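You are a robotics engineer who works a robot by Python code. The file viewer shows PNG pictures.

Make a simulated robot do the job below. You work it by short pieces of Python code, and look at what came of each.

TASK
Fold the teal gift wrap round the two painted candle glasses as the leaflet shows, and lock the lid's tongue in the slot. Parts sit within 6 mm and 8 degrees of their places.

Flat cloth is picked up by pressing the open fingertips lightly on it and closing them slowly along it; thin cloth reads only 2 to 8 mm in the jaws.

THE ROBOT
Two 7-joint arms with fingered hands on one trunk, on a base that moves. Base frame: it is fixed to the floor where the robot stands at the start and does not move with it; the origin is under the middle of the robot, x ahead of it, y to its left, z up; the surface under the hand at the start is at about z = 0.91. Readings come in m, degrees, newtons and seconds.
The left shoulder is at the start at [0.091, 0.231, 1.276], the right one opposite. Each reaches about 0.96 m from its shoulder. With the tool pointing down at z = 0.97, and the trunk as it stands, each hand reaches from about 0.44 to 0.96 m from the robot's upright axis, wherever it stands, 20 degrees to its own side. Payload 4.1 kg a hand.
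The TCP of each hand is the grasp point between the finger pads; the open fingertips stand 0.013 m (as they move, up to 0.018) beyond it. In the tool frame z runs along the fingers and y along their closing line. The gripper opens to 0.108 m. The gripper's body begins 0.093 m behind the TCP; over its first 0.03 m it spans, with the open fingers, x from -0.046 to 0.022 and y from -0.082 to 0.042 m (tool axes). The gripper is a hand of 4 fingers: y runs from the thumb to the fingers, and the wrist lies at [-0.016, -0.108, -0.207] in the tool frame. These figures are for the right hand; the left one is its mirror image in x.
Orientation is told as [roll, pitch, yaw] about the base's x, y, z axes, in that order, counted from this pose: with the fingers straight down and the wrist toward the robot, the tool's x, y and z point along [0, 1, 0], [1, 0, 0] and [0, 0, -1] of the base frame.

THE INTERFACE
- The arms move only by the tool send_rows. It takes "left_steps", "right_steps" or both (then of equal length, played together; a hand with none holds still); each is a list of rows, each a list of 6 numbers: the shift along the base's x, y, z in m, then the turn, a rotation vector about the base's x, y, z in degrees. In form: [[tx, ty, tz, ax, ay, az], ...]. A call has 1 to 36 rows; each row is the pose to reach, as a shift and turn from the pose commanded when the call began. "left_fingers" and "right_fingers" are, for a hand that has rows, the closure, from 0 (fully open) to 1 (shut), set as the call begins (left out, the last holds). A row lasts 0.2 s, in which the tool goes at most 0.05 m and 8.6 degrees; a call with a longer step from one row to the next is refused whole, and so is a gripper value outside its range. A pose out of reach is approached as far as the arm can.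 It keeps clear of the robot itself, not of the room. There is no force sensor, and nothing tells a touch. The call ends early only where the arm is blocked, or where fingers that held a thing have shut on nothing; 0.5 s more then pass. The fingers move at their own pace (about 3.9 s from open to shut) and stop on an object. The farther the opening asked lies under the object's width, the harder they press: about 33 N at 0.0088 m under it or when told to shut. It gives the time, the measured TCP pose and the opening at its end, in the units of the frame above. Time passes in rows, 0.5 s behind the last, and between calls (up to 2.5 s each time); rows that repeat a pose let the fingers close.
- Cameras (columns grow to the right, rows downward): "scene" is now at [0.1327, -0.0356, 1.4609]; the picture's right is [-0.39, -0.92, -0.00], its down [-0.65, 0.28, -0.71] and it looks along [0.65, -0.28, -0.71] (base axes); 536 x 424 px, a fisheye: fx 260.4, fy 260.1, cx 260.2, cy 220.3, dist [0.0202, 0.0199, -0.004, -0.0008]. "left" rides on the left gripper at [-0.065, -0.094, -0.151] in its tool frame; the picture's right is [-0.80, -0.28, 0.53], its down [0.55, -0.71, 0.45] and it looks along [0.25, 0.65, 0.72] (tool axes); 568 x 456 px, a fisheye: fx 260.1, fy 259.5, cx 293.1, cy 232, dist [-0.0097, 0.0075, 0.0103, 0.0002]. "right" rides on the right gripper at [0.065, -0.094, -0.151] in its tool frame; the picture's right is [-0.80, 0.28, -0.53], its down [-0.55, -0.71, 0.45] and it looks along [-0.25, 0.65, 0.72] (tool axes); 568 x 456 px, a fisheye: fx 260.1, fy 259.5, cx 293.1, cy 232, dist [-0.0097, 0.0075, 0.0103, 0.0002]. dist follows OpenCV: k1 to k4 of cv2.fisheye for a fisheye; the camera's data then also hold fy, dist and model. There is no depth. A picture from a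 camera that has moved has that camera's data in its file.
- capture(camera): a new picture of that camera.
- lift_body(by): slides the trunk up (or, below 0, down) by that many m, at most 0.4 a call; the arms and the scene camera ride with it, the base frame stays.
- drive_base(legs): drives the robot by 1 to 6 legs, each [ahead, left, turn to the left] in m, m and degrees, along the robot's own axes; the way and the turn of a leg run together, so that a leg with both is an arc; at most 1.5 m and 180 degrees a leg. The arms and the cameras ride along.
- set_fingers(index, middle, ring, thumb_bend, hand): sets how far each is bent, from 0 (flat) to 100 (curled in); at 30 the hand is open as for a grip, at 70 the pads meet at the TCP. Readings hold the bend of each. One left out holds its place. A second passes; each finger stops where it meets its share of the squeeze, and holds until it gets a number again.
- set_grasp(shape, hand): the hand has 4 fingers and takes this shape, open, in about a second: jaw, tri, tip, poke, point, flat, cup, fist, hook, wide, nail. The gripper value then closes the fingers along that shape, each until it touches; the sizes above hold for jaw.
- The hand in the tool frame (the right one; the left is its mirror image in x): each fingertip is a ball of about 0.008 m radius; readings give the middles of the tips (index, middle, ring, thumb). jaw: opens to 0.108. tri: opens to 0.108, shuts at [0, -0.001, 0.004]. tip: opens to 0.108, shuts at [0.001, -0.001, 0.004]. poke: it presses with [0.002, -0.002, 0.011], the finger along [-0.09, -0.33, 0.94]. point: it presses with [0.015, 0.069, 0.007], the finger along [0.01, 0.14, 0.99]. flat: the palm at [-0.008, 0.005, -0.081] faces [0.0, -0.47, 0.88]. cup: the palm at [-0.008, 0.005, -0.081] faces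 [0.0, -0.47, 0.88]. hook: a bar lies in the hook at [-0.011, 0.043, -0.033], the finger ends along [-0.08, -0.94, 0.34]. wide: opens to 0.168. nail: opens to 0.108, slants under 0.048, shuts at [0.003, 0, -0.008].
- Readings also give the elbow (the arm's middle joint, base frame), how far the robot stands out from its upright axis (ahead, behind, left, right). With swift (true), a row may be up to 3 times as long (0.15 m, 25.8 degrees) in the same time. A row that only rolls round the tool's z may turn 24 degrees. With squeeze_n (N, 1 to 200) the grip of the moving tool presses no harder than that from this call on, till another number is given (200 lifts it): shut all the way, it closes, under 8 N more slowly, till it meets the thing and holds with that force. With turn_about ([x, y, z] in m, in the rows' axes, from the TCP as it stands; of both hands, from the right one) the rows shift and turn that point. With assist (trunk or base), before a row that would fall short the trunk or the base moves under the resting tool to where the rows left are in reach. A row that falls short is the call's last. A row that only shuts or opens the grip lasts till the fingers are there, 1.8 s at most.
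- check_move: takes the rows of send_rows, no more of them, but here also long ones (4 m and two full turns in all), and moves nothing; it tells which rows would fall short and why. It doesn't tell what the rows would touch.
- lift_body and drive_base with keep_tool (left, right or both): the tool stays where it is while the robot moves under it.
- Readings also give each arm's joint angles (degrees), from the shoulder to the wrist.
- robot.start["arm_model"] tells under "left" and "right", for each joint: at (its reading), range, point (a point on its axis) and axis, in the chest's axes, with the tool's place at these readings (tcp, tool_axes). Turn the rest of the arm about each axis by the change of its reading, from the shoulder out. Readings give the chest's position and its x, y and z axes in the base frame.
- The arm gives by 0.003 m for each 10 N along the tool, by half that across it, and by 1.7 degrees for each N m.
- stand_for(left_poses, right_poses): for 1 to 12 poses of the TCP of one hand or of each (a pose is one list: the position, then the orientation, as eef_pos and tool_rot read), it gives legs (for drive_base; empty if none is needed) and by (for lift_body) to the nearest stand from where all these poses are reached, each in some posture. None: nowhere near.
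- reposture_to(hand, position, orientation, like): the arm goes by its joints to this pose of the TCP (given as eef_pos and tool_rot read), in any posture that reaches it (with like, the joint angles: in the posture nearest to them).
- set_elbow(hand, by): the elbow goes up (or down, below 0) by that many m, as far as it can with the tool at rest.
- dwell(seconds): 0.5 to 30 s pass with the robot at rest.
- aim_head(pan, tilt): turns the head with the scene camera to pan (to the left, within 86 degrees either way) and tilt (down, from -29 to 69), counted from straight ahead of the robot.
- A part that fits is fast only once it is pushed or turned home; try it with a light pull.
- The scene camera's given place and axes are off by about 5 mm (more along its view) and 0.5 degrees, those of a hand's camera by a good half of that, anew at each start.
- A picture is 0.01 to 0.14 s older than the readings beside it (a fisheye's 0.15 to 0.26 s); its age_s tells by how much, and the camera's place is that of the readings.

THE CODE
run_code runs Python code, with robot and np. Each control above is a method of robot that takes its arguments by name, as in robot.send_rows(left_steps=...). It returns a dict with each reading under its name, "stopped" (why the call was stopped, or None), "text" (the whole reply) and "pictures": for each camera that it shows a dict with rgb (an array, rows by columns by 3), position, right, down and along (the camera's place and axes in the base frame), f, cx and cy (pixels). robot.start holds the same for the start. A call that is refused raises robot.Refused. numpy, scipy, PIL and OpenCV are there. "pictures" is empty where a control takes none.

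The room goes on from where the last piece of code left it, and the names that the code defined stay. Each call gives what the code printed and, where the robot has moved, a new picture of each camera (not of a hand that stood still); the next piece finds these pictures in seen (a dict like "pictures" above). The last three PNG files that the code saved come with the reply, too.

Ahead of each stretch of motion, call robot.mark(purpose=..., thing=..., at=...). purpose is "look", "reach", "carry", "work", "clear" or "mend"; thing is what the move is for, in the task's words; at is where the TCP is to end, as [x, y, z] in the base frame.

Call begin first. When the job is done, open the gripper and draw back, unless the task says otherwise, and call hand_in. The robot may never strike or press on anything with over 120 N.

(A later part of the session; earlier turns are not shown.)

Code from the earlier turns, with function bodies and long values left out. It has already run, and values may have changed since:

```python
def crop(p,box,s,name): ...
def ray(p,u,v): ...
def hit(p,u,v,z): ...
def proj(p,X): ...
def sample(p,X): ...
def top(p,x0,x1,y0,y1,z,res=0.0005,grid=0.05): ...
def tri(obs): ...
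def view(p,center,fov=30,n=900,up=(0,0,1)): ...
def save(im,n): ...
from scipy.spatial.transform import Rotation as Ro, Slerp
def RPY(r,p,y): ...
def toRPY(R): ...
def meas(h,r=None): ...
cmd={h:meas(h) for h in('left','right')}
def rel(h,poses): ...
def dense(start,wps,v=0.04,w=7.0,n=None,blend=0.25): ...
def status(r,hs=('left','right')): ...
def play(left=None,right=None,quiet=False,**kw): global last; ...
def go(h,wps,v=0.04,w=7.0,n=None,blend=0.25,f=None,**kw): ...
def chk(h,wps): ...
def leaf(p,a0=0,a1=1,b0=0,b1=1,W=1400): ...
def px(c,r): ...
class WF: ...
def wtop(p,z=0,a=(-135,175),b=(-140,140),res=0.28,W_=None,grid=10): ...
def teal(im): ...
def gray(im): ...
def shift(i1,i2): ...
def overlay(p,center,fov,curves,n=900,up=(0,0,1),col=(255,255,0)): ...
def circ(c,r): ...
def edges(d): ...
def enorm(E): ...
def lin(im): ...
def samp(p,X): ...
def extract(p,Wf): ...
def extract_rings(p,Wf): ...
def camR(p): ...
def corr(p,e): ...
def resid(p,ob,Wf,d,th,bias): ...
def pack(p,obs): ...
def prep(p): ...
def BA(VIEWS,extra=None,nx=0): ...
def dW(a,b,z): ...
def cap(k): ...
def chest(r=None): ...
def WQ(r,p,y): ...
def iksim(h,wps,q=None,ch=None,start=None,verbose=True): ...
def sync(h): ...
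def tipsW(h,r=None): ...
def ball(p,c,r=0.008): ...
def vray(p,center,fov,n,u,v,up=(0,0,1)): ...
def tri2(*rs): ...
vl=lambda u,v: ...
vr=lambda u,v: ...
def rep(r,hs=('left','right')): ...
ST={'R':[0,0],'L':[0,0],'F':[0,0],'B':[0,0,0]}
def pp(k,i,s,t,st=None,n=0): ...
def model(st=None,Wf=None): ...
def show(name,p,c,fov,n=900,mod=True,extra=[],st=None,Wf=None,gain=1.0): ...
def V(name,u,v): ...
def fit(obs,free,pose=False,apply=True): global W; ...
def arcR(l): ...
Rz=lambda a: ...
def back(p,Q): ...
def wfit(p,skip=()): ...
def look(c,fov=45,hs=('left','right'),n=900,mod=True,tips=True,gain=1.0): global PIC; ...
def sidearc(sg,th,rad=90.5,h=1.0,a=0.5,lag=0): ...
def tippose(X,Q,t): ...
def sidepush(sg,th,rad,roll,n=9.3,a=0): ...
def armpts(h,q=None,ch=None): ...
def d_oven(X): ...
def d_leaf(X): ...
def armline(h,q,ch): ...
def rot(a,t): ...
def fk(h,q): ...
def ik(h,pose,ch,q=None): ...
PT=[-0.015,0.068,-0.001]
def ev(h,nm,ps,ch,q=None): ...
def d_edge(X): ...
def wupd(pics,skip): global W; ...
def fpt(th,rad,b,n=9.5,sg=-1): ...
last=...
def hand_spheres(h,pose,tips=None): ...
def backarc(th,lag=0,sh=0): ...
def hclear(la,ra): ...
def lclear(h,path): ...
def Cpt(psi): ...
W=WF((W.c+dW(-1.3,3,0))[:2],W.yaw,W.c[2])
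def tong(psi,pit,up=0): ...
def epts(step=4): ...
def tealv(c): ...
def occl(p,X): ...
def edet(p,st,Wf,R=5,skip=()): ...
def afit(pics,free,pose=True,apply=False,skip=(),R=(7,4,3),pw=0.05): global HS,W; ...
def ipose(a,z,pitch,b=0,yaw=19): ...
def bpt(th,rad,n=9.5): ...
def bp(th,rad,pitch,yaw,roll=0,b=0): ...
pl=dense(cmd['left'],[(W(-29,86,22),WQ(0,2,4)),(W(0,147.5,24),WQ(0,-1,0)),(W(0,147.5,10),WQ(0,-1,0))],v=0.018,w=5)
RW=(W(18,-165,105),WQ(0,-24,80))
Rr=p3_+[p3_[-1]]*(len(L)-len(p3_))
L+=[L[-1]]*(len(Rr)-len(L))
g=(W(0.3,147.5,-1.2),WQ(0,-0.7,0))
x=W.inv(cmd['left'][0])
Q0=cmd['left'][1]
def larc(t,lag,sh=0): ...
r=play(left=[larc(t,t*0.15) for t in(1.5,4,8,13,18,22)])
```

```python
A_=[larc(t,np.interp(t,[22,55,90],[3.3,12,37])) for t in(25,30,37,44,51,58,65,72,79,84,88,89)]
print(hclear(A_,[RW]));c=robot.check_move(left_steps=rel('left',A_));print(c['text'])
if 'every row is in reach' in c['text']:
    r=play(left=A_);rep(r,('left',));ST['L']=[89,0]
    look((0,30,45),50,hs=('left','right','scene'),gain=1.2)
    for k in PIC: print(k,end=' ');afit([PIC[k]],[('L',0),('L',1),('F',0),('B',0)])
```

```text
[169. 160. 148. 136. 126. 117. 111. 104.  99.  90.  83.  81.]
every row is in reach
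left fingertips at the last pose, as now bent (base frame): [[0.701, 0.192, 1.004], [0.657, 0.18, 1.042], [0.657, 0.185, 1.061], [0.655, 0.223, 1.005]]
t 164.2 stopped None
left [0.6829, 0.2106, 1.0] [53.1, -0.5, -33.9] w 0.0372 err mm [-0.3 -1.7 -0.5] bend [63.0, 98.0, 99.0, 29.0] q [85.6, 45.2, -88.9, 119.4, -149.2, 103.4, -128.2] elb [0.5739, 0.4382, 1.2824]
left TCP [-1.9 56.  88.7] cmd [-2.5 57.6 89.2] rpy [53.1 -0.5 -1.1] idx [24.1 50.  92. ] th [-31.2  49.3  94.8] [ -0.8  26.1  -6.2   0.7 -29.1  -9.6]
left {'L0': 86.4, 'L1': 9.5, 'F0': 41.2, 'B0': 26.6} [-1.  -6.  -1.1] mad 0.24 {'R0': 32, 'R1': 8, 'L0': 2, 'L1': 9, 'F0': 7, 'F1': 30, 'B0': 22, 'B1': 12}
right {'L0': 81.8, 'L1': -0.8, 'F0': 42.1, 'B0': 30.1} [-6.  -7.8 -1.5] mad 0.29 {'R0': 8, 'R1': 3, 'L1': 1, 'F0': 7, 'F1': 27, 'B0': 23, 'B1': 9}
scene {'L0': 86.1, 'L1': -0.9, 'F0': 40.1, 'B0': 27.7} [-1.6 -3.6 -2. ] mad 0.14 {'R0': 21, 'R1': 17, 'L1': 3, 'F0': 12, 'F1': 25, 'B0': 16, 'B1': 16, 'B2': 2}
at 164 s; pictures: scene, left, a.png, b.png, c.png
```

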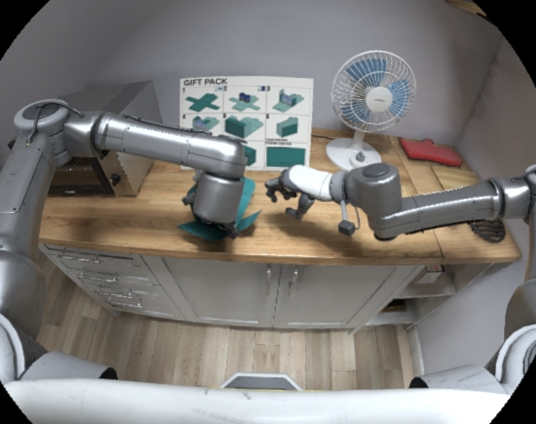

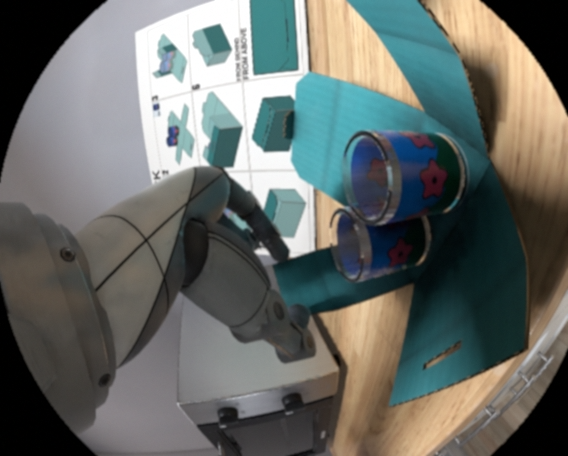

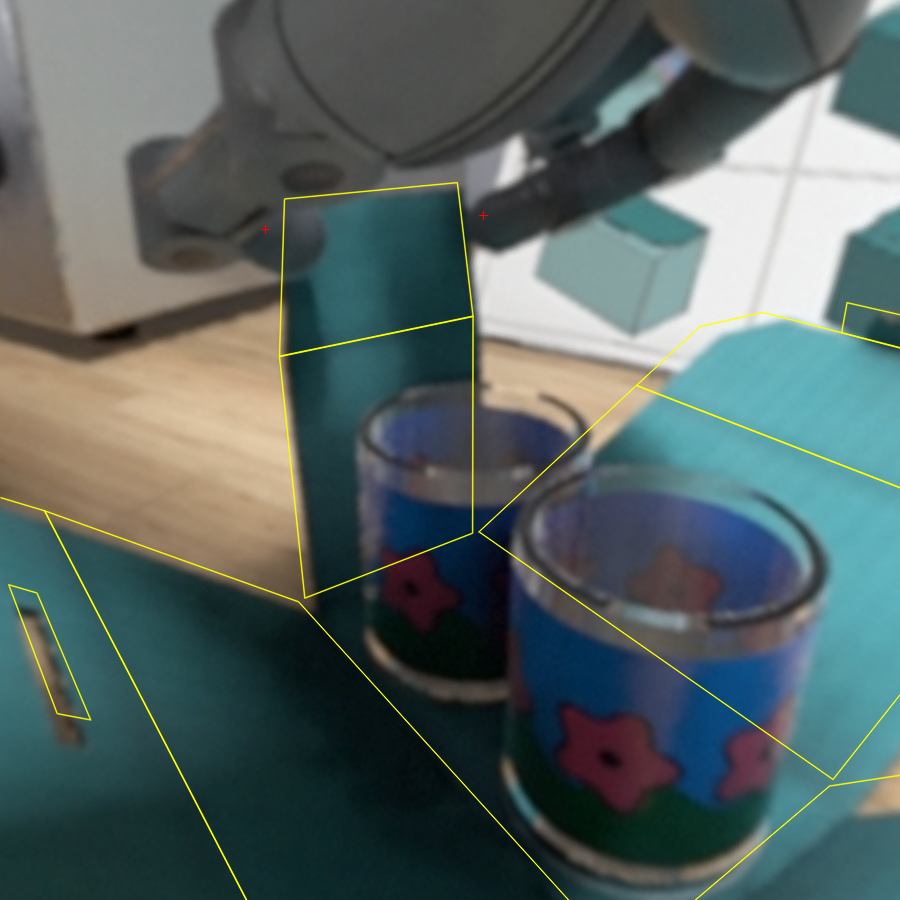

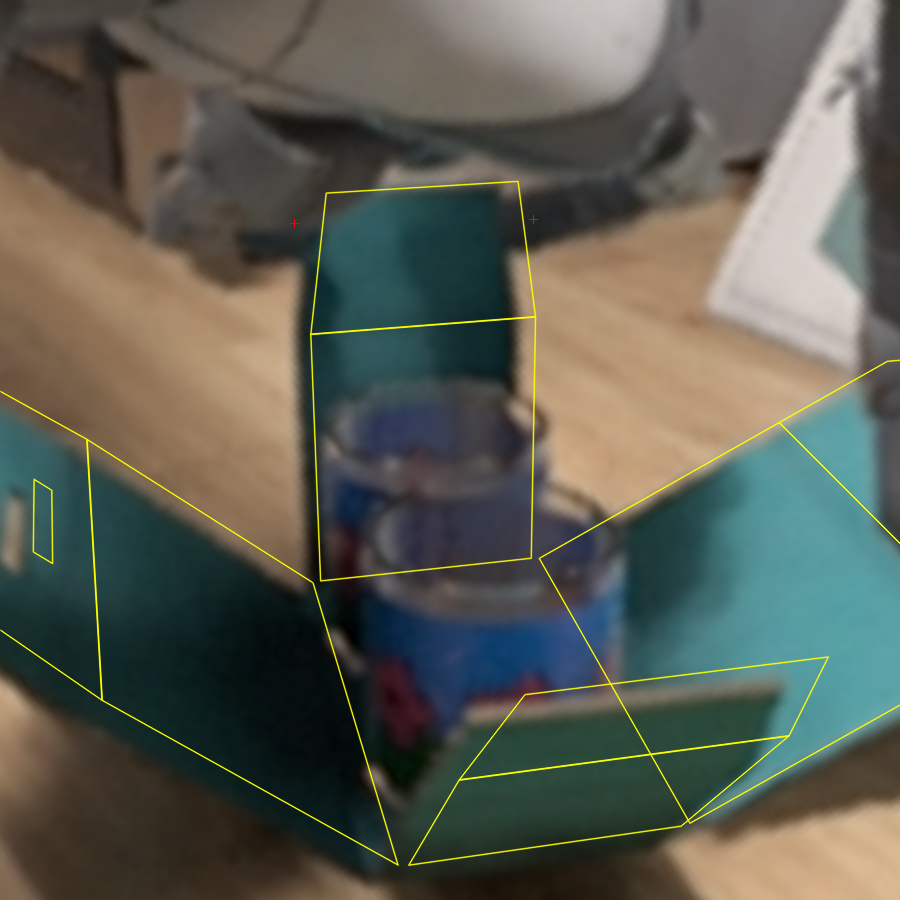

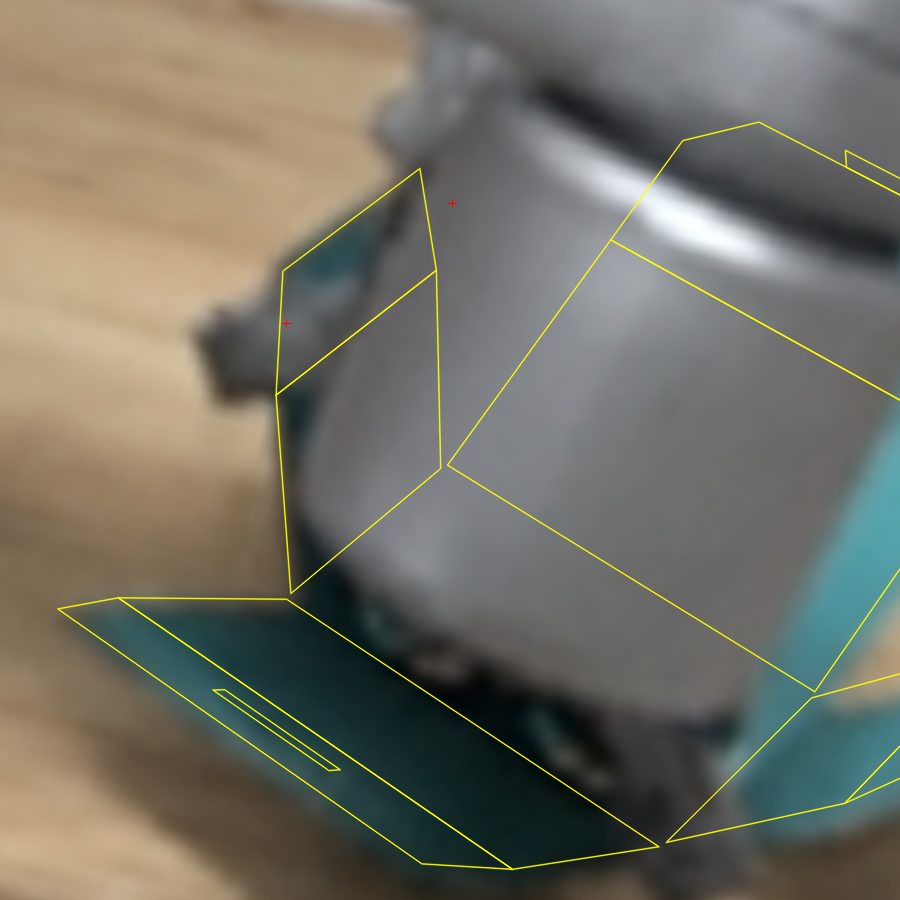

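```python
A_=[larc(87,36),larc(83,34),larc(78,31)]
afit([PIC['left'],PIC['scene']],[('L',0),('F',0),('B',0)],apply=True)
LW=tippose((-12,152,74),WQ(-15,-8,14),PT)
A_+=dense(A_[-1],[(W(-18,112,104),WQ(20,-3,5)),LW],v=0.02,w=7)[1:]
print([W.inv(p+Q@np.array([0,.04,-.005])).round().tolist() for p,Q in A_])
q=last['left_joint angles']
for i,ps in enumerate(A_[::3]+[LW]): q=ev('left',i,ps,chest(),q)
c=robot.check_move(left_steps=rel('left',A_));print(c['text'])
if 'every row is in reach' in c['text']:
    robot.mark(purpose='reach',thing="gift wrap's left end wall",at=list(map(float,LW[0])))
    r=play(left=A_,left_fingers=0.35)
    if not r['stopped']:
        last=robot.set_grasp(shape='point',hand='left');last=robot.set_grasp(shape='tip',hand='right');rep(last)
    print(last['left_fingertips'],last['right_fingertips'])
    ST['L']=[44,0]
    look((0,0,60),90,hs=('left','right','scene'),gain=1.2)
    for k in PIC: print(k,end=' ');afit([PIC[k]],[('L',0),('L',1),('R',0),('F',0),('B',0)])
```

```text
{'L0': 86.6, 'F0': 41.0, 'B0': 26.9} [-0.9 -5.8 -1.3] mad 0.43 {'R0': 56, 'R1': 25, 'L0': 3, 'L1': 7, 'F0': 18, 'F1': 56, 'B0': 38, 'B1': 27, 'B2': 2}
[[37.0, 63.0, 92.0], [37.0, 69.0, 92.0], [36.0, 77.0, 91.0], [33.0, 86.0, 96.0], [29.0, 96.0, 101.0], [25.0, 105.0, 106.0], [19.0, 114.0, 107.0], [8.0, 124.0, 103.0], [-5.0, 133.0, 95.0], [-17.0, 142.0, 87.0], [-30.0, 151.0, 79.0], [-38.0, 157.0, 73.0], [-43.0, 160.0, 70.0]]
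   l 0              [  72.   47.  -72.  120. -156.  107. -141.] e0.000 marg 8 oven 0.21 leaf 0.36 trunk 0.43 [0.56 0.47 1.21]
   l 1              [  74.   55.  -72.  120. -147.   95. -135.] e0.000 marg 17 oven 0.21 leaf 0.36 trunk 0.46 [0.55 0.52 1.24]
   l 2              [  74.   69.  -72.  119. -132.   72. -129.] e0.000 marg 25 oven 0.21 leaf 0.36 trunk 0.50 [0.5  0.59 1.28]
   l 3              [  65.   82.  -72.  118. -125.   46. -124.] e0.000 marg 26 oven 0.17 leaf 0.37 trunk 0.53 [0.44 0.66 1.29]
   l 4              [  57.   89.  -72.  114. -116.   26. -128.] e0.000 marg 30 oven 0.17 leaf 0.38 trunk 0.56 [0.4  0.69 1.29]
   l 5              [  57.   89.  -72.  114. -116.   26. -128.] e0.000 marg 30 oven 0.17 leaf 0.38 trunk 0.56 [0.4  0.69 1.29]
every row is in reach
left fingertips at the last pose, as now bent (base frame): [[0.691, 0.319, 0.981], [0.665, 0.353, 1.023], [0.668, 0.373, 1.026], [0.641, 0.34, 0.974]]
t 167.3 stopped None
left [0.6671, 0.3268, 0.9704] [-14.9, -8.5, -20.0] w 0.0705 err mm [-0.8 -0.2 -0.6] bend [44.0, 93.0, 95.0, 44.0] q [62.2, 89.7, -78.6, 115.8, -119.3, 24.5, -123.1] elb [0.3947, 0.6851, 1.303]
left TCP [-80.9 149.2  59.3] cmd [-80.1 149.7  59.7] rpy [-14.9  -8.5  14.1] idx [-12.6 150.8  72.7] th [-51.  153.   96.3] [-15.5  67.9   0.6 -11.7  35.1 -30.1]
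right TCP [  21.7 -160.1  103.7] cmd [  20.9 -160.   105. ] rpy [ -0.2 -24.1  81.9] idx [  29.  -108.8  121.6] th [  21.3 -213.6   78. ] [  0.   54.6   4.9  -7.2 -58.9   1.9]
[[-0.0155, 0.0679, 0.0006], [0.0104, -0.0085, -0.0561], [0.0266, -0.0112, -0.0674], [-0.0117, 0.0351, -0.0301]] [[0.0, 0.0546, 0.0049], [-0.0092, -0.0046, -0.0506], [-0.0269, -0.0068, -0.0594], [-0.0072, -0.0589, 0.0019]]
left {'L0': 40.5, 'L1': 0.8, 'R0': 49.4, 'F0': 40.7, 'B0': 27.3} [-2.1  2.3 -0.4] mad 0.25 {'R0': 22, 'R1': 27, 'L0': 32, 'L1': 27, 'F0': 32, 'F1': 36, 'B0': 21, 'B1': 24, 'B2': 6}
right {'L0': 41.1, 'L1': -1.8, 'R0': 44.3, 'F0': 40.9, 'B0': 27.0} [-4.3  0.7  0. ] mad 0.19 {'R0': 8, 'R1': 8, 'L0': 18, 'L1': 27, 'F0': 32, 'F1': 36, 'B0': 24, 'B1': 12, 'B2': 4}
scene {'L0': 40.8, 'L1': 2.2, 'R0': 49.8, 'F0': 40.7, 'B0': 27.2} [-3.1  1.2 -0.5] mad 0.16 {'R0': 29, 'R1': 18, 'L0': 25, 'L1': 27, 'F0': 31, 'F1': 32, 'B0': 23, 'B1': 26, 'B2': 7}
at 170 s; pictures: scene, right, left, a.png, b.png, c.png
```

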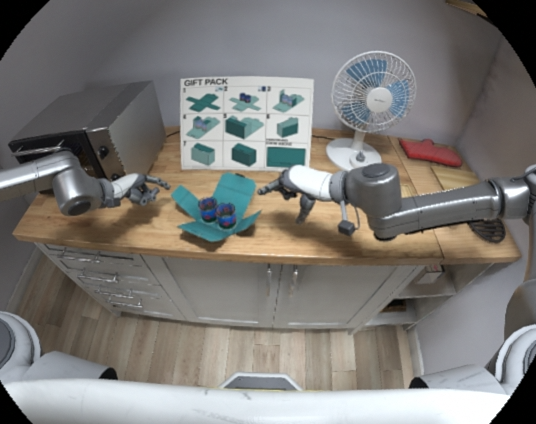

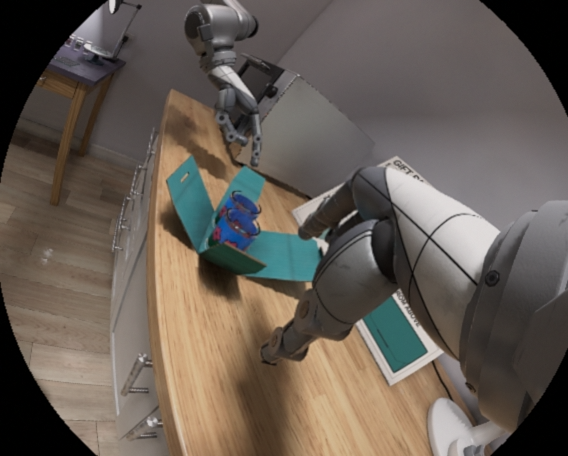

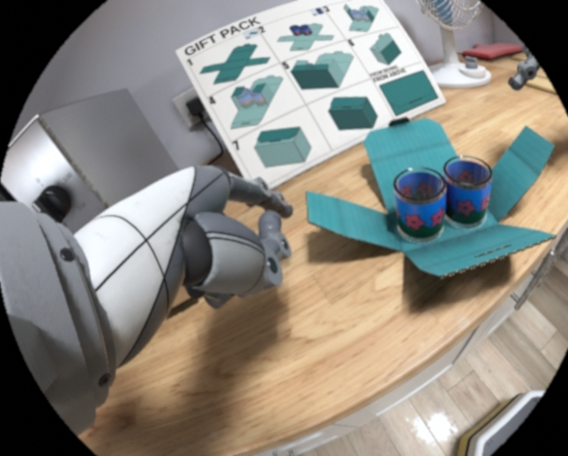

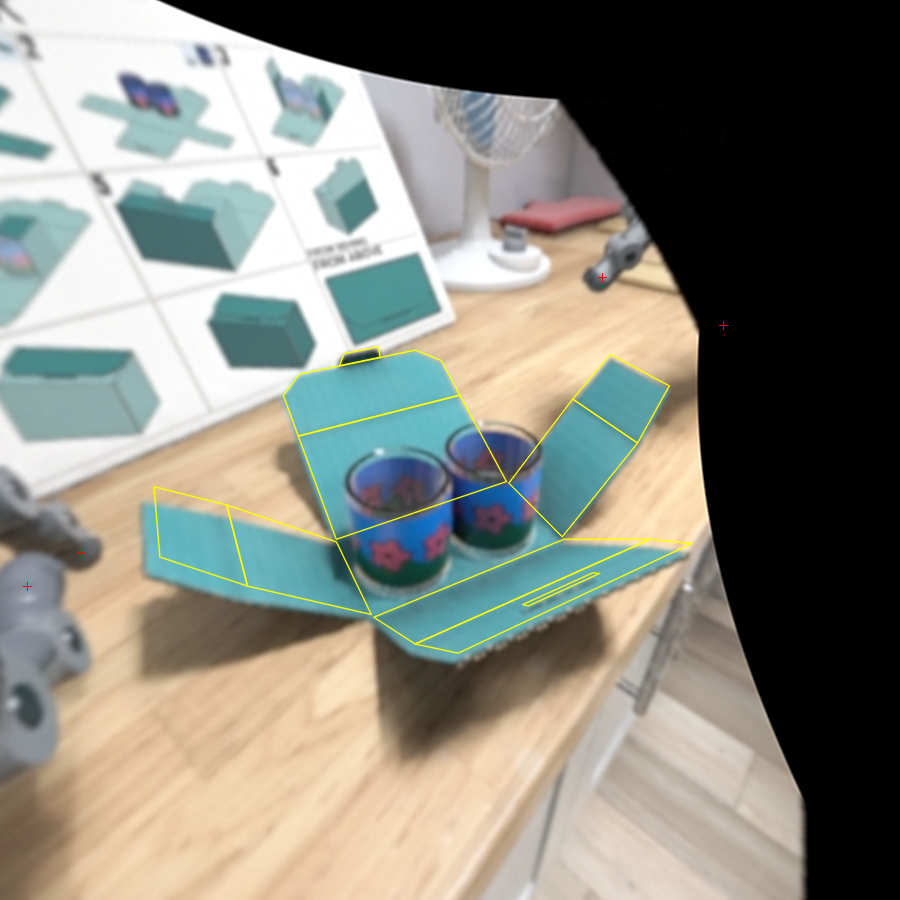

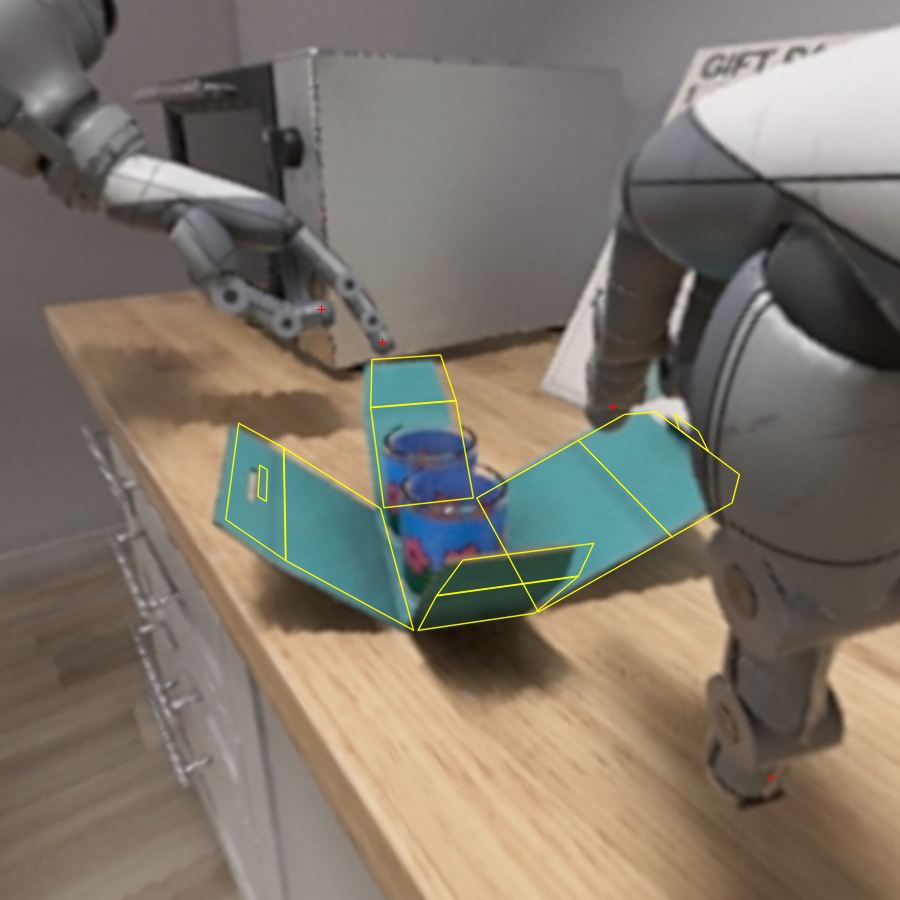

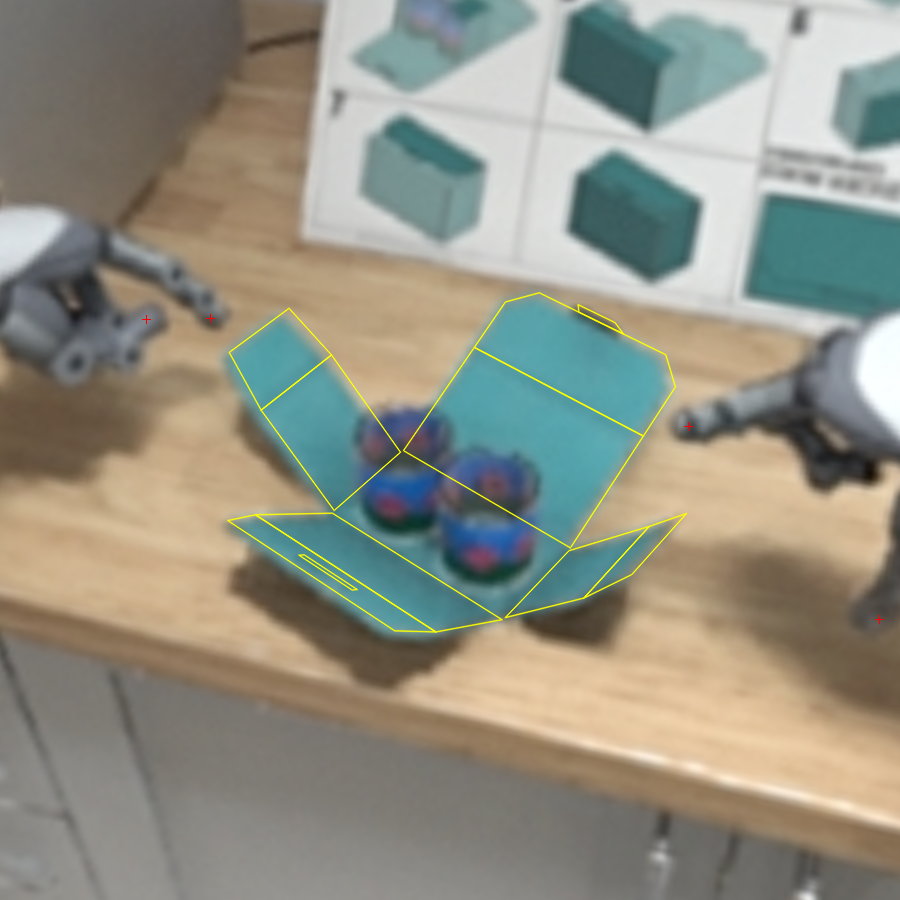

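```python
afit([PIC['left'],PIC['right'],PIC['scene']],[('L',0),('L',1),('R',0),('R',1),('F',0),('B',0)],apply=True)
PT=np.array(last['left_fingertips'][0]);THt=np.array([-0.004,-0.041,0.003])
lp=tippose((-12,147,55),WQ(-15,-8,14),PT);rp=tippose((13,-136,62),WQ(0,-25,84),THt)
L=dense(cmd['left'],[lp],n=9);Rr=dense(cmd['right'],[rp],n=9)
c=robot.check_move(left_steps=rel('left',L),right_steps=rel('right',Rr));print(c['text'])
if 'every row is in reach' in c['text']:
    robot.mark(purpose='reach',thing="gift wrap's end walls",at=list(map(float,rp[0])))
    r=play(left=L,right=Rr,right_fingers=0.41);rep(r)
    look((0,-95,80),40,hs=('left','right','scene'),gain=1.2)
    for k in PIC: print(k,end=' ');afit([PIC[k]],[('L',0),('L',1),('R',0),('F',0),('B',0)])
```

```text
{'L0': 41.9, 'L1': -4.0, 'R0': 49.3, 'R1': 5.4, 'F0': 40.8, 'B0': 26.9} [-3.1  1.6  0.2] mad 0.37 {'R0': 60, 'R1': 45, 'L0': 75, 'L1': 81, 'F0': 96, 'F1': 103, 'B0': 69, 'B1': 64, 'B2': 16}
every row is in reach
left fingertips at the last pose, as now bent (base frame): [[0.721, 0.29, 0.966], [0.656, 0.355, 1.002], [0.659, 0.374, 1.009], [0.69, 0.313, 0.988]]
right fingertips at the last pose, as now bent (base frame): [[0.636, 0.112, 1.011], [0.593, 0.046, 1.037], [0.603, 0.03, 1.044], [0.574, 0.027, 0.965]]
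t 172.0 stopped None
left [0.6642, 0.3263, 0.9533] [-15.0, -8.4, -19.5] w 0.0 err mm [ 1.  -0.5 -0.1] bend [27.0, 99.0, 100.0, 99.0] q [59.3, 88.8, -77.1, 116.4, -124.4, 24.8, -118.8] elb [0.3996, 0.6866, 1.2935]
right [0.6036, 0.0711, 0.9922] [0.0, -25.2, 50.4] w 0.0633 err mm [ 0.2 -0.1 -1.1] bend [47.0, 93.0, 95.0, 46.0] q [72.3, 53.7, -96.0, 121.5, -4.3, -22.8, 85.2] elb [0.365, -0.3838, 1.2227]
left TCP [-79.3 145.7  42. ] cmd [-80.4 145.5  42.2] rpy [-15.   -8.4  14.5] idx [-11.  147.7  55.3] th [-49.4 149.8  78.9] [-15.5  67.9   0.6 -11.7  35.1 -30.1]
right TCP [ 13.  -99.9  80.9] cmd [ 12.8 -99.9  82. ] rpy [  0.  -25.2  84.4] idx [ 16.5 -62.9  94.3] th [  12.9 -135.5   61. ] [  0.1  39.3   3.7  -3.4 -40.6   2.9]
left {'L0': 40.5, 'L1': 0.6, 'R0': 49.0, 'F0': 40.7, 'B0': 27.4} [ 2.1 -0.1 -0.6] mad 0.22 {'R0': 22, 'R1': 26, 'L0': 32, 'L1': 27, 'F0': 32, 'F1': 35, 'B0': 20, 'B1': 21, 'B2': 3}
right {'L0': 40.9, 'L1': 1.0, 'R0': 47.8, 'F0': 41.0, 'B0': 27.6} [-3.2  1.8  0.1] mad 0.13 {'R1': 1, 'L0': 18, 'L1': 27, 'F0': 32, 'F1': 37, 'B0': 3, 'B1': 3}
scene {'L0': 41.4, 'L1': -0.1, 'R0': 49.7, 'F0': 40.7, 'B0': 26.8} [ 0.1 -0.4 -0.5] mad 0.16 {'R0': 28, 'R1': 17, 'L0': 24, 'L1': 27, 'F0': 31, 'F1': 32, 'B0': 23, 'B1': 18, 'B2': 6}
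at 172 s; pictures: scene, right, left, a.png, b.png, c.png
```

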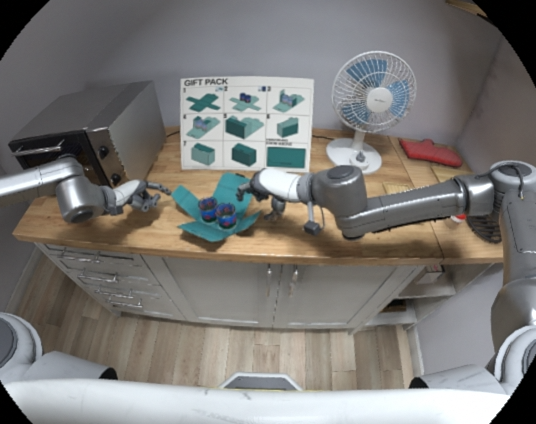

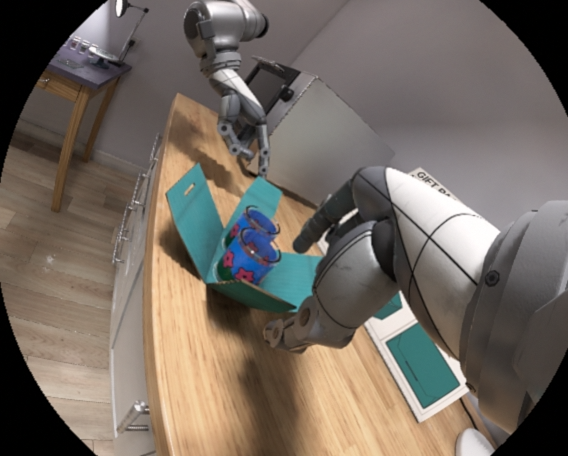

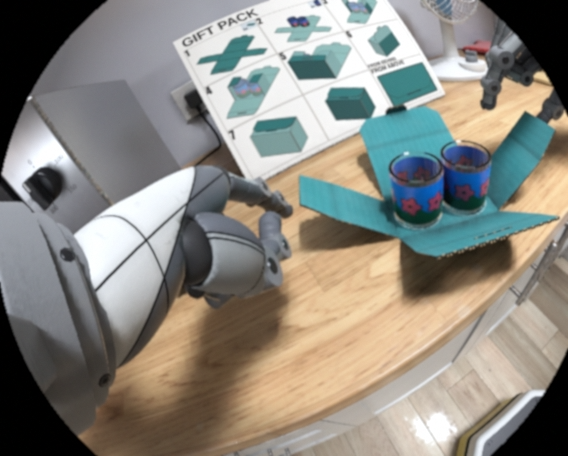

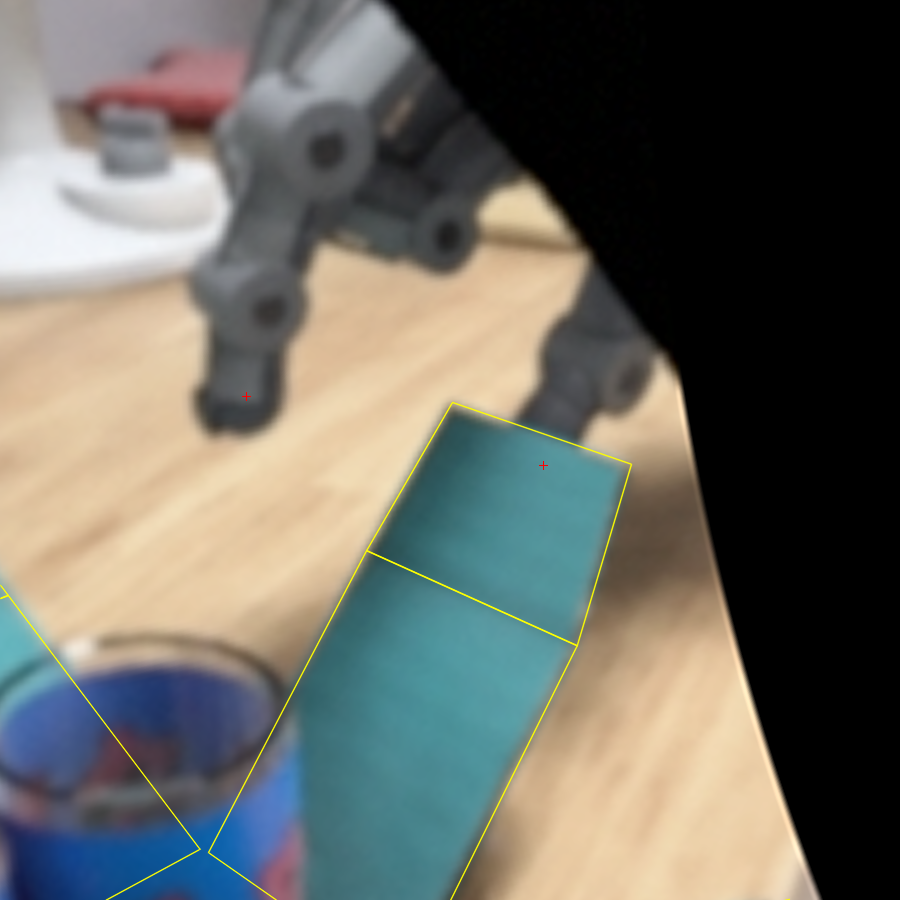

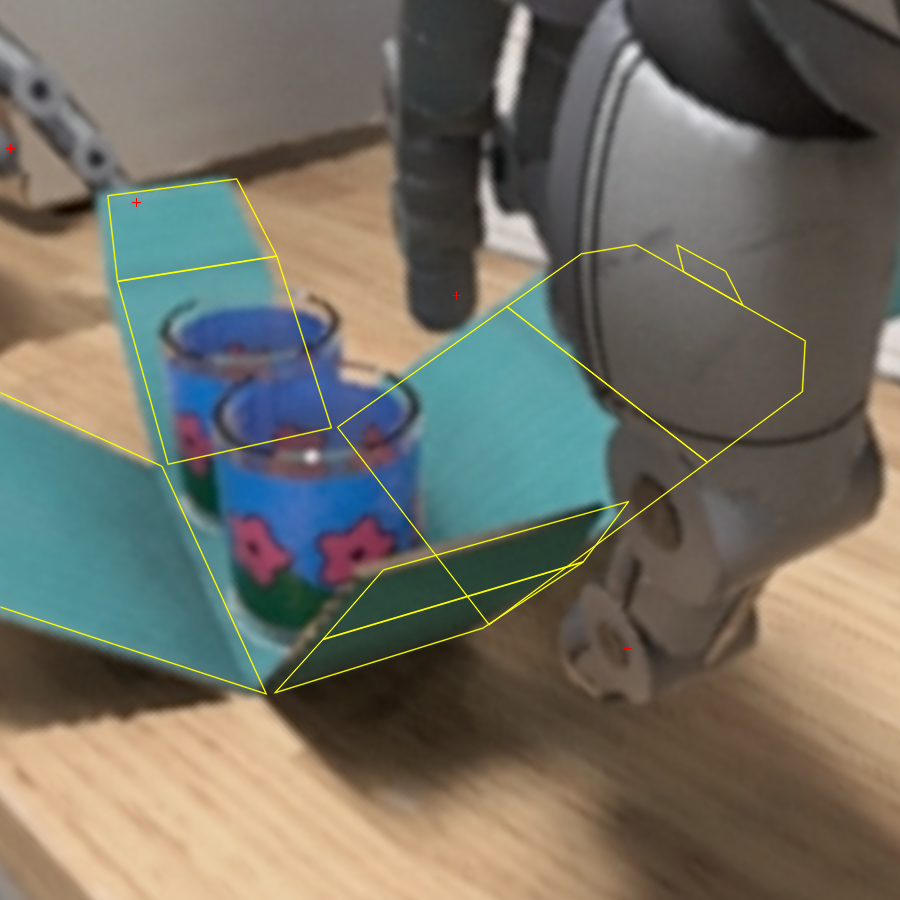

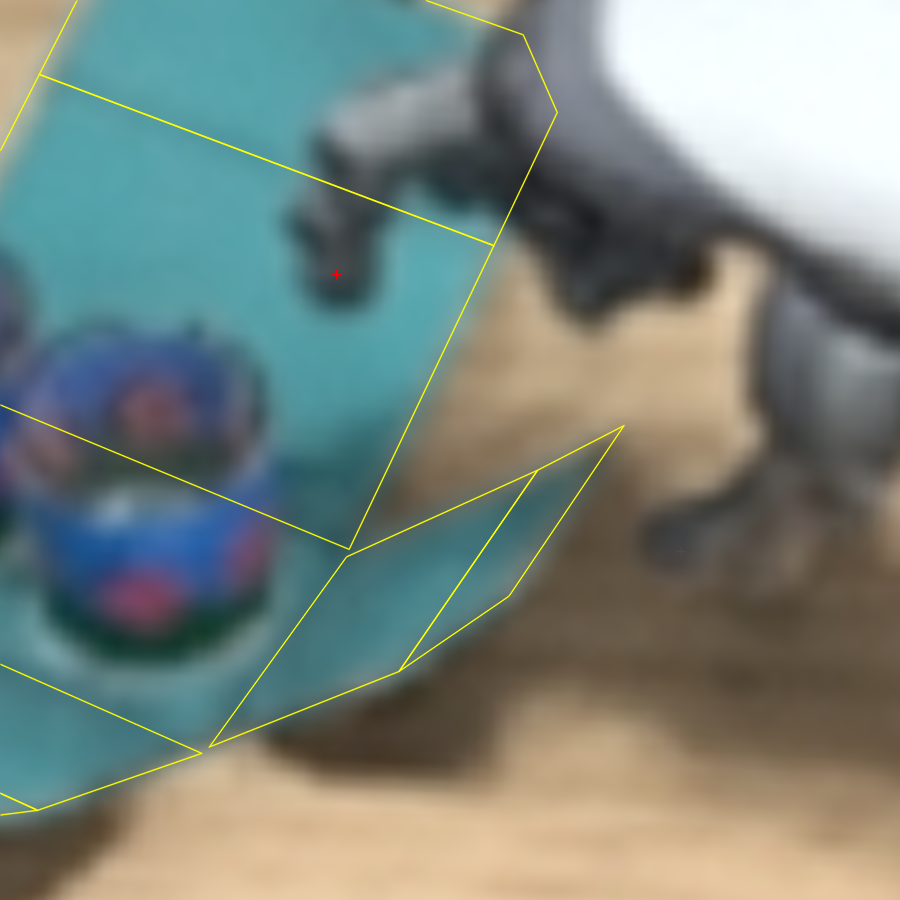

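```python
afit([PIC['scene']],[('L',0),('L',1),('R',0),('R',1),('F',0),('B',0)],apply=True)
THt=np.array(last['right_fingertips'][3]);IXt=np.array(last['right_fingertips'][0])
def flp(sg,th,ph,s,n,a):
    t=np.radians(th);u=np.radians(th+ph)
    return (a,sg*(56.5+65.5*np.cos(t)+s*np.cos(u)+n*np.sin(u)),-0.3+65.5*np.sin(t)+s*np.sin(u)-n*np.cos(u))
LA=[tippose(flp(1,th,ph,s,n,-11),WQ(-15,-8,14),PT) for th,ph,s,n in[(41,0,33.3,12.6),(50,0,32,11.6),(62,0,30,10.4),(75,0,28,9.5),(89,2,26.5,9.3)]]
RA=[tippose(flp(-1,th,ph,s,n,13),WQ(0,p,86),THt) for th,ph,s,n,p in[(49.5,5,29.5,11,-25),(57,5,29,11,-24.5),(67,5,28,10.8,-24),(78,5,26.8,10.5,-23),(89,5,25.5,10.2,-22)]]
def lerp(A,ts):
    sl=Slerp(np.arange(len(A)),Ro.from_matrix([Q for _,Q in A]));PP=np.array([p for p,_ in A])
    return [(np.array([np.interp(t,np.arange(len(A)),PP[:,i]) for i in range(3)]),sl(t).as_matrix()) for t in ts]
ts=[0.25,0.65,1.05,1.5,2,2.45,2.9,3.35,3.8,4.2,4.6,4.87,5]
L=lerp([cmd['left']]+LA,ts);Rr=lerp([cmd['right']]+RA,ts)
c=robot.check_move(left_steps=rel('left',L),right_steps=rel('right',Rr));print(c['text'],hclear(L,Rr))
if 'every row is in reach' in c['text']:
    robot.mark(purpose='work',thing="gift wrap's end walls",at=list(map(float,Rr[-1][0])))
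    r=play(left=L,right=Rr);rep(r);ST.update(L=[89,2],R=[89,5])
    look((0,0,60),55,hs=('left','right','scene'),gain=1.2)
    for k in PIC: print(k,end=' ');afit([PIC[k]],[('L',0),('L',1),('R',0),('R',1),('F',0),('B',0)])
```

```text
{'L0': 41.8, 'L1': -1.3, 'R0': 50.8, 'R1': 1.9, 'F0': 41.1, 'B0': 27.4} [-0.6 -0.4 -0.8] mad 0.15 {'R0': 28, 'R1': 18, 'L0': 24, 'L1': 27, 'F0': 32, 'F1': 32, 'B0': 23, 'B1': 18, 'B2': 6}
every row is in reach
left fingertips at the last pose, as now bent (base frame): [[0.677, 0.223, 1.003], [0.615, 0.289, 1.044], [0.617, 0.307, 1.046], [0.647, 0.246, 1.025]]
right fingertips at the last pose, as now bent (base frame): [[0.664, 0.16, 1.031], [0.633, 0.107, 1.065], [0.642, 0.09, 1.072], [0.621, 0.1, 1.002]] [189. 182. 175. 166. 155. 141. 126. 110.  93.  77.  62.  51.  46.]
t 175.0 stopped None
left [0.6195, 0.2588, 0.9899] [-15.1, -8.4, -20.5] w 0.0 err mm [-0.1 -1.1 -0.4] bend [27.0, 99.0, 100.0, 99.0] q [62.3, 84.5, -71.2, 128.3, -131.8, 40.2, -105.1] elb [0.42, 0.6714, 1.2895]
right [0.6406, 0.1311, 1.0199] [-0.3, -22.2, 51.7] w 0.0638 err mm [-0.5  1.  -0.6] bend [47.0, 93.0, 95.0, 46.0] q [84.5, 44.5, -100.5, 115.1, 5.8, -23.3, 86.7] elb [0.4207, -0.3194, 1.271]
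left TCP [-79.   64.1  78.6] cmd [-79.4  65.   79. ] rpy [-15.1  -8.4  14.2] idx [-10.6  65.8  92. ] th [-49.   68.1 115.5] [-15.5  67.9   0.6 -11.7  35.1 -30.1]
right TCP [ 11.2 -28.9 108.6] cmd [ 12.2 -29.3 109.2] rpy [ -0.3 -22.2  86.4] idx [ 13.4   8.9 120.1] th [ 12.3 -65.5  90.6] [  0.1  39.3   3.7  -3.4 -40.6   2.9]
left {'L0': 88.1, 'L1': 1.9, 'R0': 89.3, 'R1': 8.6, 'F0': 40.1, 'B0': 27.2} [ 3.  -1.1  0.1] mad 0.21 {'R0': 7, 'R1': 20, 'L0': 22, 'L1': 19, 'F0': 32, 'F1': 37, 'B0': 13, 'B1': 25, 'B2': 1}
right {'L0': 87.3, 'L1': 0.4, 'R0': 87.8, 'R1': 10.2, 'F0': 40.9, 'B0': 28.3} [-2.6  1.5 -0. ] mad 0.21 {'R0': 3, 'R1': 8, 'L0': 20, 'L1': 22, 'F0': 32, 'F1': 37, 'B0': 15, 'B1': 15}
scene {'L0': 87.8, 'L1': 2.5, 'R0': 84.3, 'R1': 20.7, 'F0': 40.4, 'B0': 29.7} [ 1.   0.1 -0.5] mad 0.12 {'R0': 18, 'R1': 5, 'L0': 22, 'L1': 20, 'F0': 32, 'F1': 32, 'B0': 15, 'B1': 5}
at 175 s; pictures: scene, right, left, a.png, b.png, c.png
```

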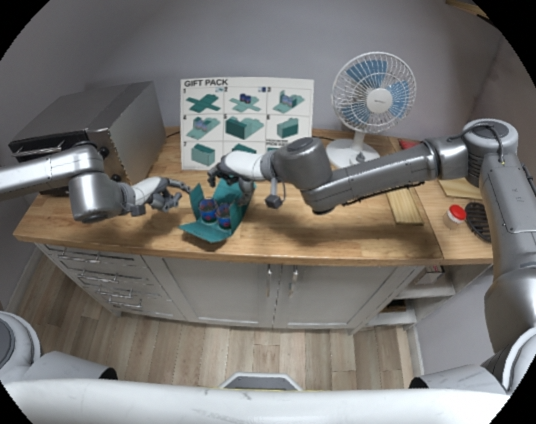

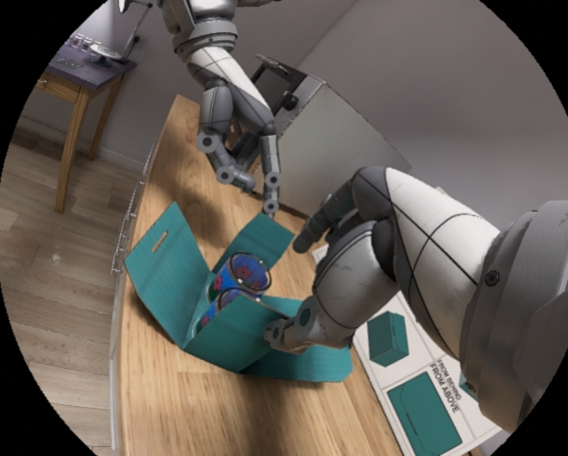

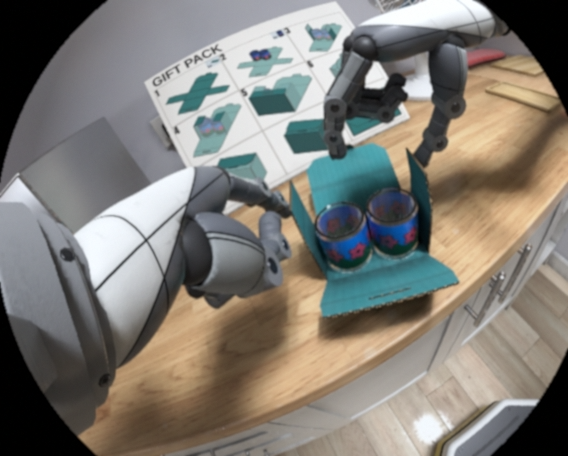

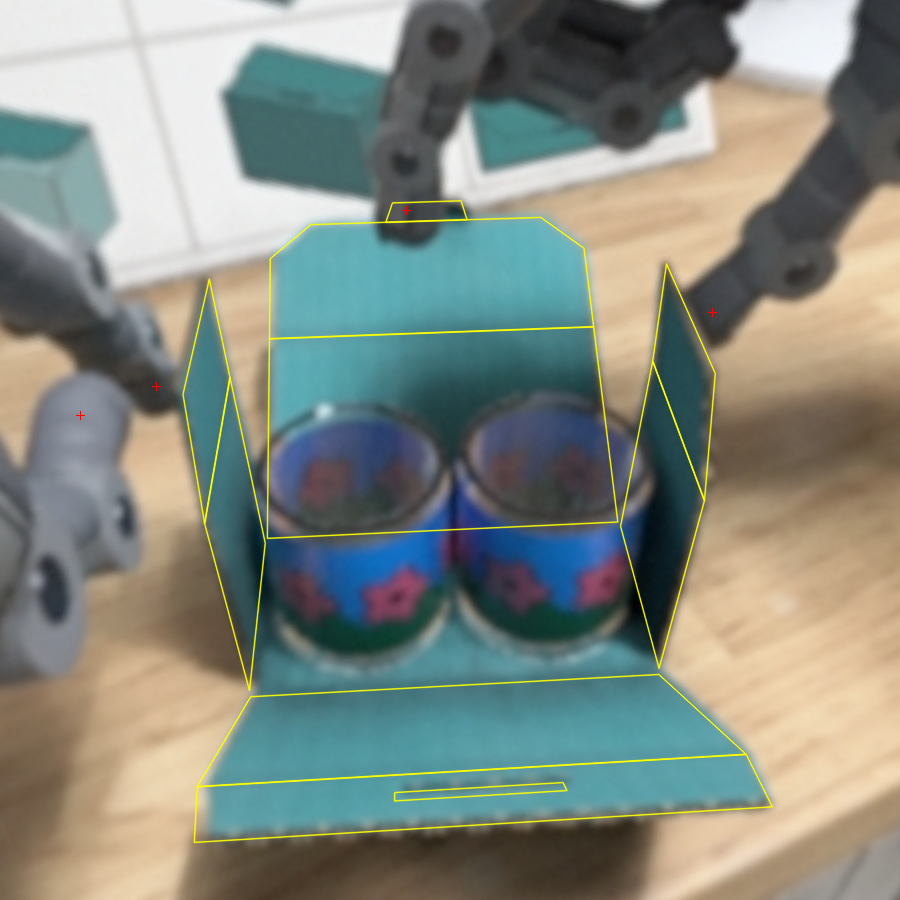

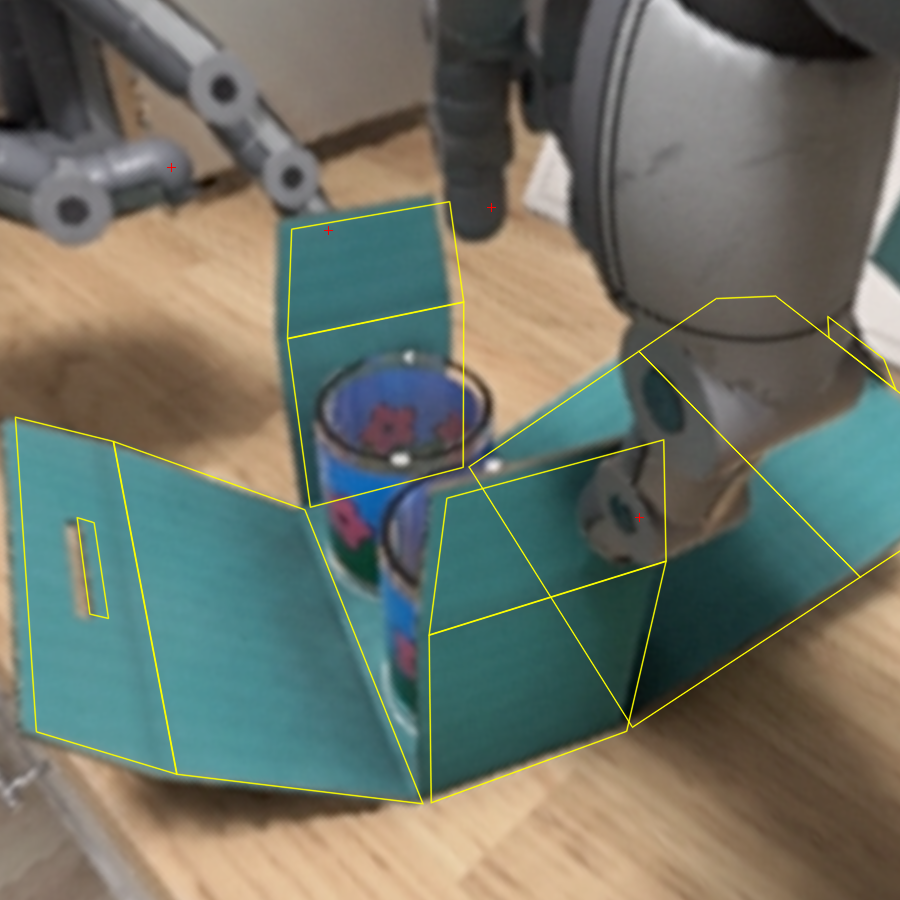

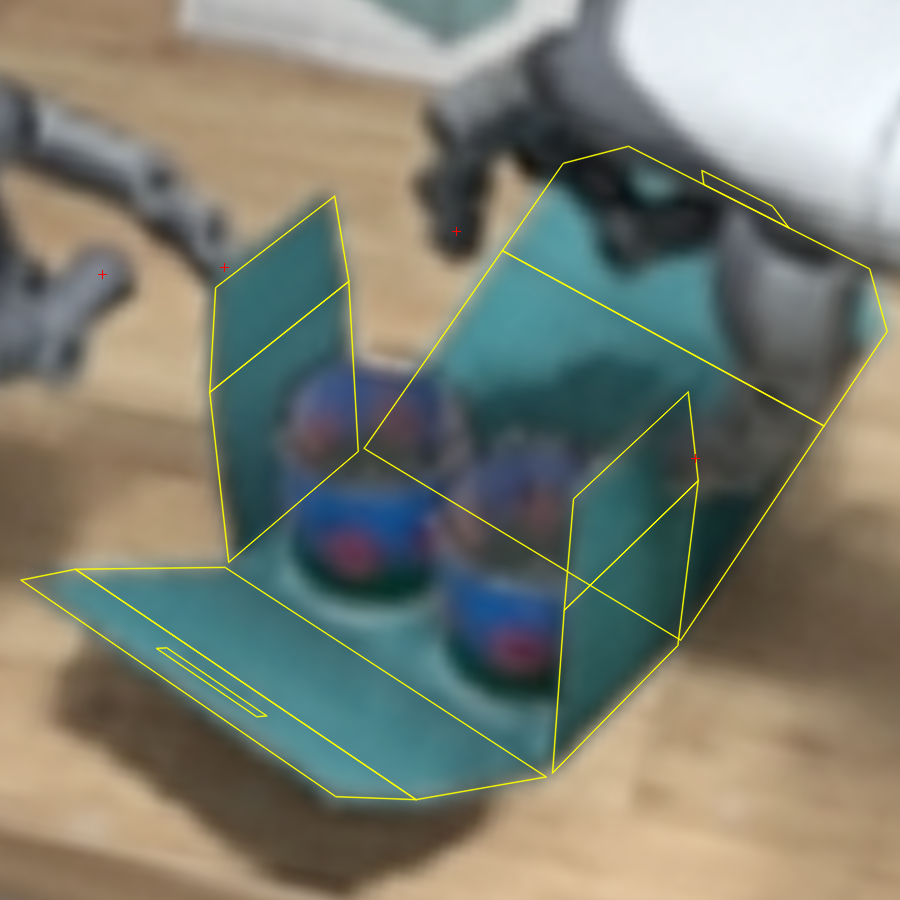

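```python
def Lf(ph,ds=0,th=89): return tippose(flp(1,th,ph,26.5-ds-10*(ph-2)/88,9.0,-11),WQ(-15+7*ph/90,-8+2*ph/90,14-4*ph/90),PT)
def Rf(ph,ds=0,th=89): return tippose(flp(-1,th,ph,25.5-ds-8.8*(ph-5)/85,10.2,13+2*ph/90),WQ(0,np.interp(ph,[5,45,70,91],[-22,-15,-9,-0.3]),86+1.5*ph/90),THt)
phs=[8,13,20,28,36,44,50,53]
L=[Lf(p-1) for p in phs];Rr=[Rf(p) for p in phs]
c=robot.check_move(left_steps=rel('left',L+[Lf(70),Lf(91)]),right_steps=rel('right',Rr+[Rf(70),Rf(91)]));print(c['text'],hclear(L+[Lf(91)],Rr+[Rf(91)]))
if 'every row is in reach' in c['text']:
    robot.mark(purpose='work',thing="gift wrap's dust flaps",at=list(map(float,Rf(91)[0])))
    r=play(left=L,right=Rr);rep(r);ST.update(L=[89,52],R=[89,53])
    look((0,0,60),45,hs=('left','right'),gain=1.2)
    for k in PIC: print(k,end=' ');afit([PIC[k]],[('L',0),('L',1),('R',0),('R',1),('F',0),('B',0)])
```

```text
every row is in reach
left fingertips at the last pose, as now bent (base frame): [[0.663, 0.202, 0.985], [0.603, 0.266, 1.034], [0.606, 0.283, 1.038], [0.633, 0.224, 1.01]]
right fingertips at the last pose, as now bent (base frame): [[0.681, 0.185, 0.985], [0.662, 0.145, 1.04], [0.674, 0.131, 1.049], [0.637, 0.119, 0.986]] [ 42.  37.  31.  24.  17.  12.   8.   7. -11.]
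t 177.0 stopped None
left [0.6103, 0.2454, 0.9866] [-11.1, -7.2, -22.4] w 0.0 err mm [ 0.4 -1.2  0.5] bend [27.0, 99.0, 100.0, 99.0] q [64.1, 81.2, -71.2, 130.0, -132.7, 47.2, -105.6] elb [0.4432, 0.6572, 1.2839]
right [0.6522, 0.1462, 1.0081] [-0.1, -13.1, 52.2] w 0.0652 err mm [-1.3 -0.5 -1. ] bend [47.0, 93.0, 95.0, 44.0] q [96.3, 38.5, -109.8, 110.7, 19.2, -20.0, 85.6] elb [0.443, -0.2681, 1.3282]
left TCP [-78.9  47.8  75.3] cmd [-79.8  48.5  74.9] rpy [-11.1  -7.2  12.3] idx [-9.6 47.9 86.5] th [-47.5  48.8 111.3] [-14.9  68.6   0.3 -11.7  35.1 -30.1]
right TCP [12.1 -9.8 96.8] cmd [12.9 -8.7 97.9] rpy [ -0.1 -13.1  86.9] idx [ 14.1  29.2 102.1] th [ 14.5 -49.2  84.8] [  0.1  39.3   3.7  -4.5 -40.9   2.8]
left {'L0': 97.1, 'L1': 35.5, 'R0': 87.8, 'R1': 48.7, 'F0': 40.0, 'B0': 26.7} [ 3.7 -1.7  0.1] mad 0.17 {'R1': 6, 'L0': 7, 'L1': 3, 'F0': 32, 'F1': 37, 'B0': 8, 'B1': 12, 'B2': 2}
right {'L0': 96.6, 'L1': 53.7, 'R0': 96.4, 'R1': 22.9, 'F0': 41.2, 'B0': 27.6} [-1.5  1.8  0.4] mad 0.16 {'R0': 7, 'R1': 8, 'L0': 16, 'L1': 2, 'F0': 32, 'F1': 37, 'B0': 14, 'B1': 16, 'B2': 2}
at 177 s; pictures: scene, right, left, a.png, b.png
```

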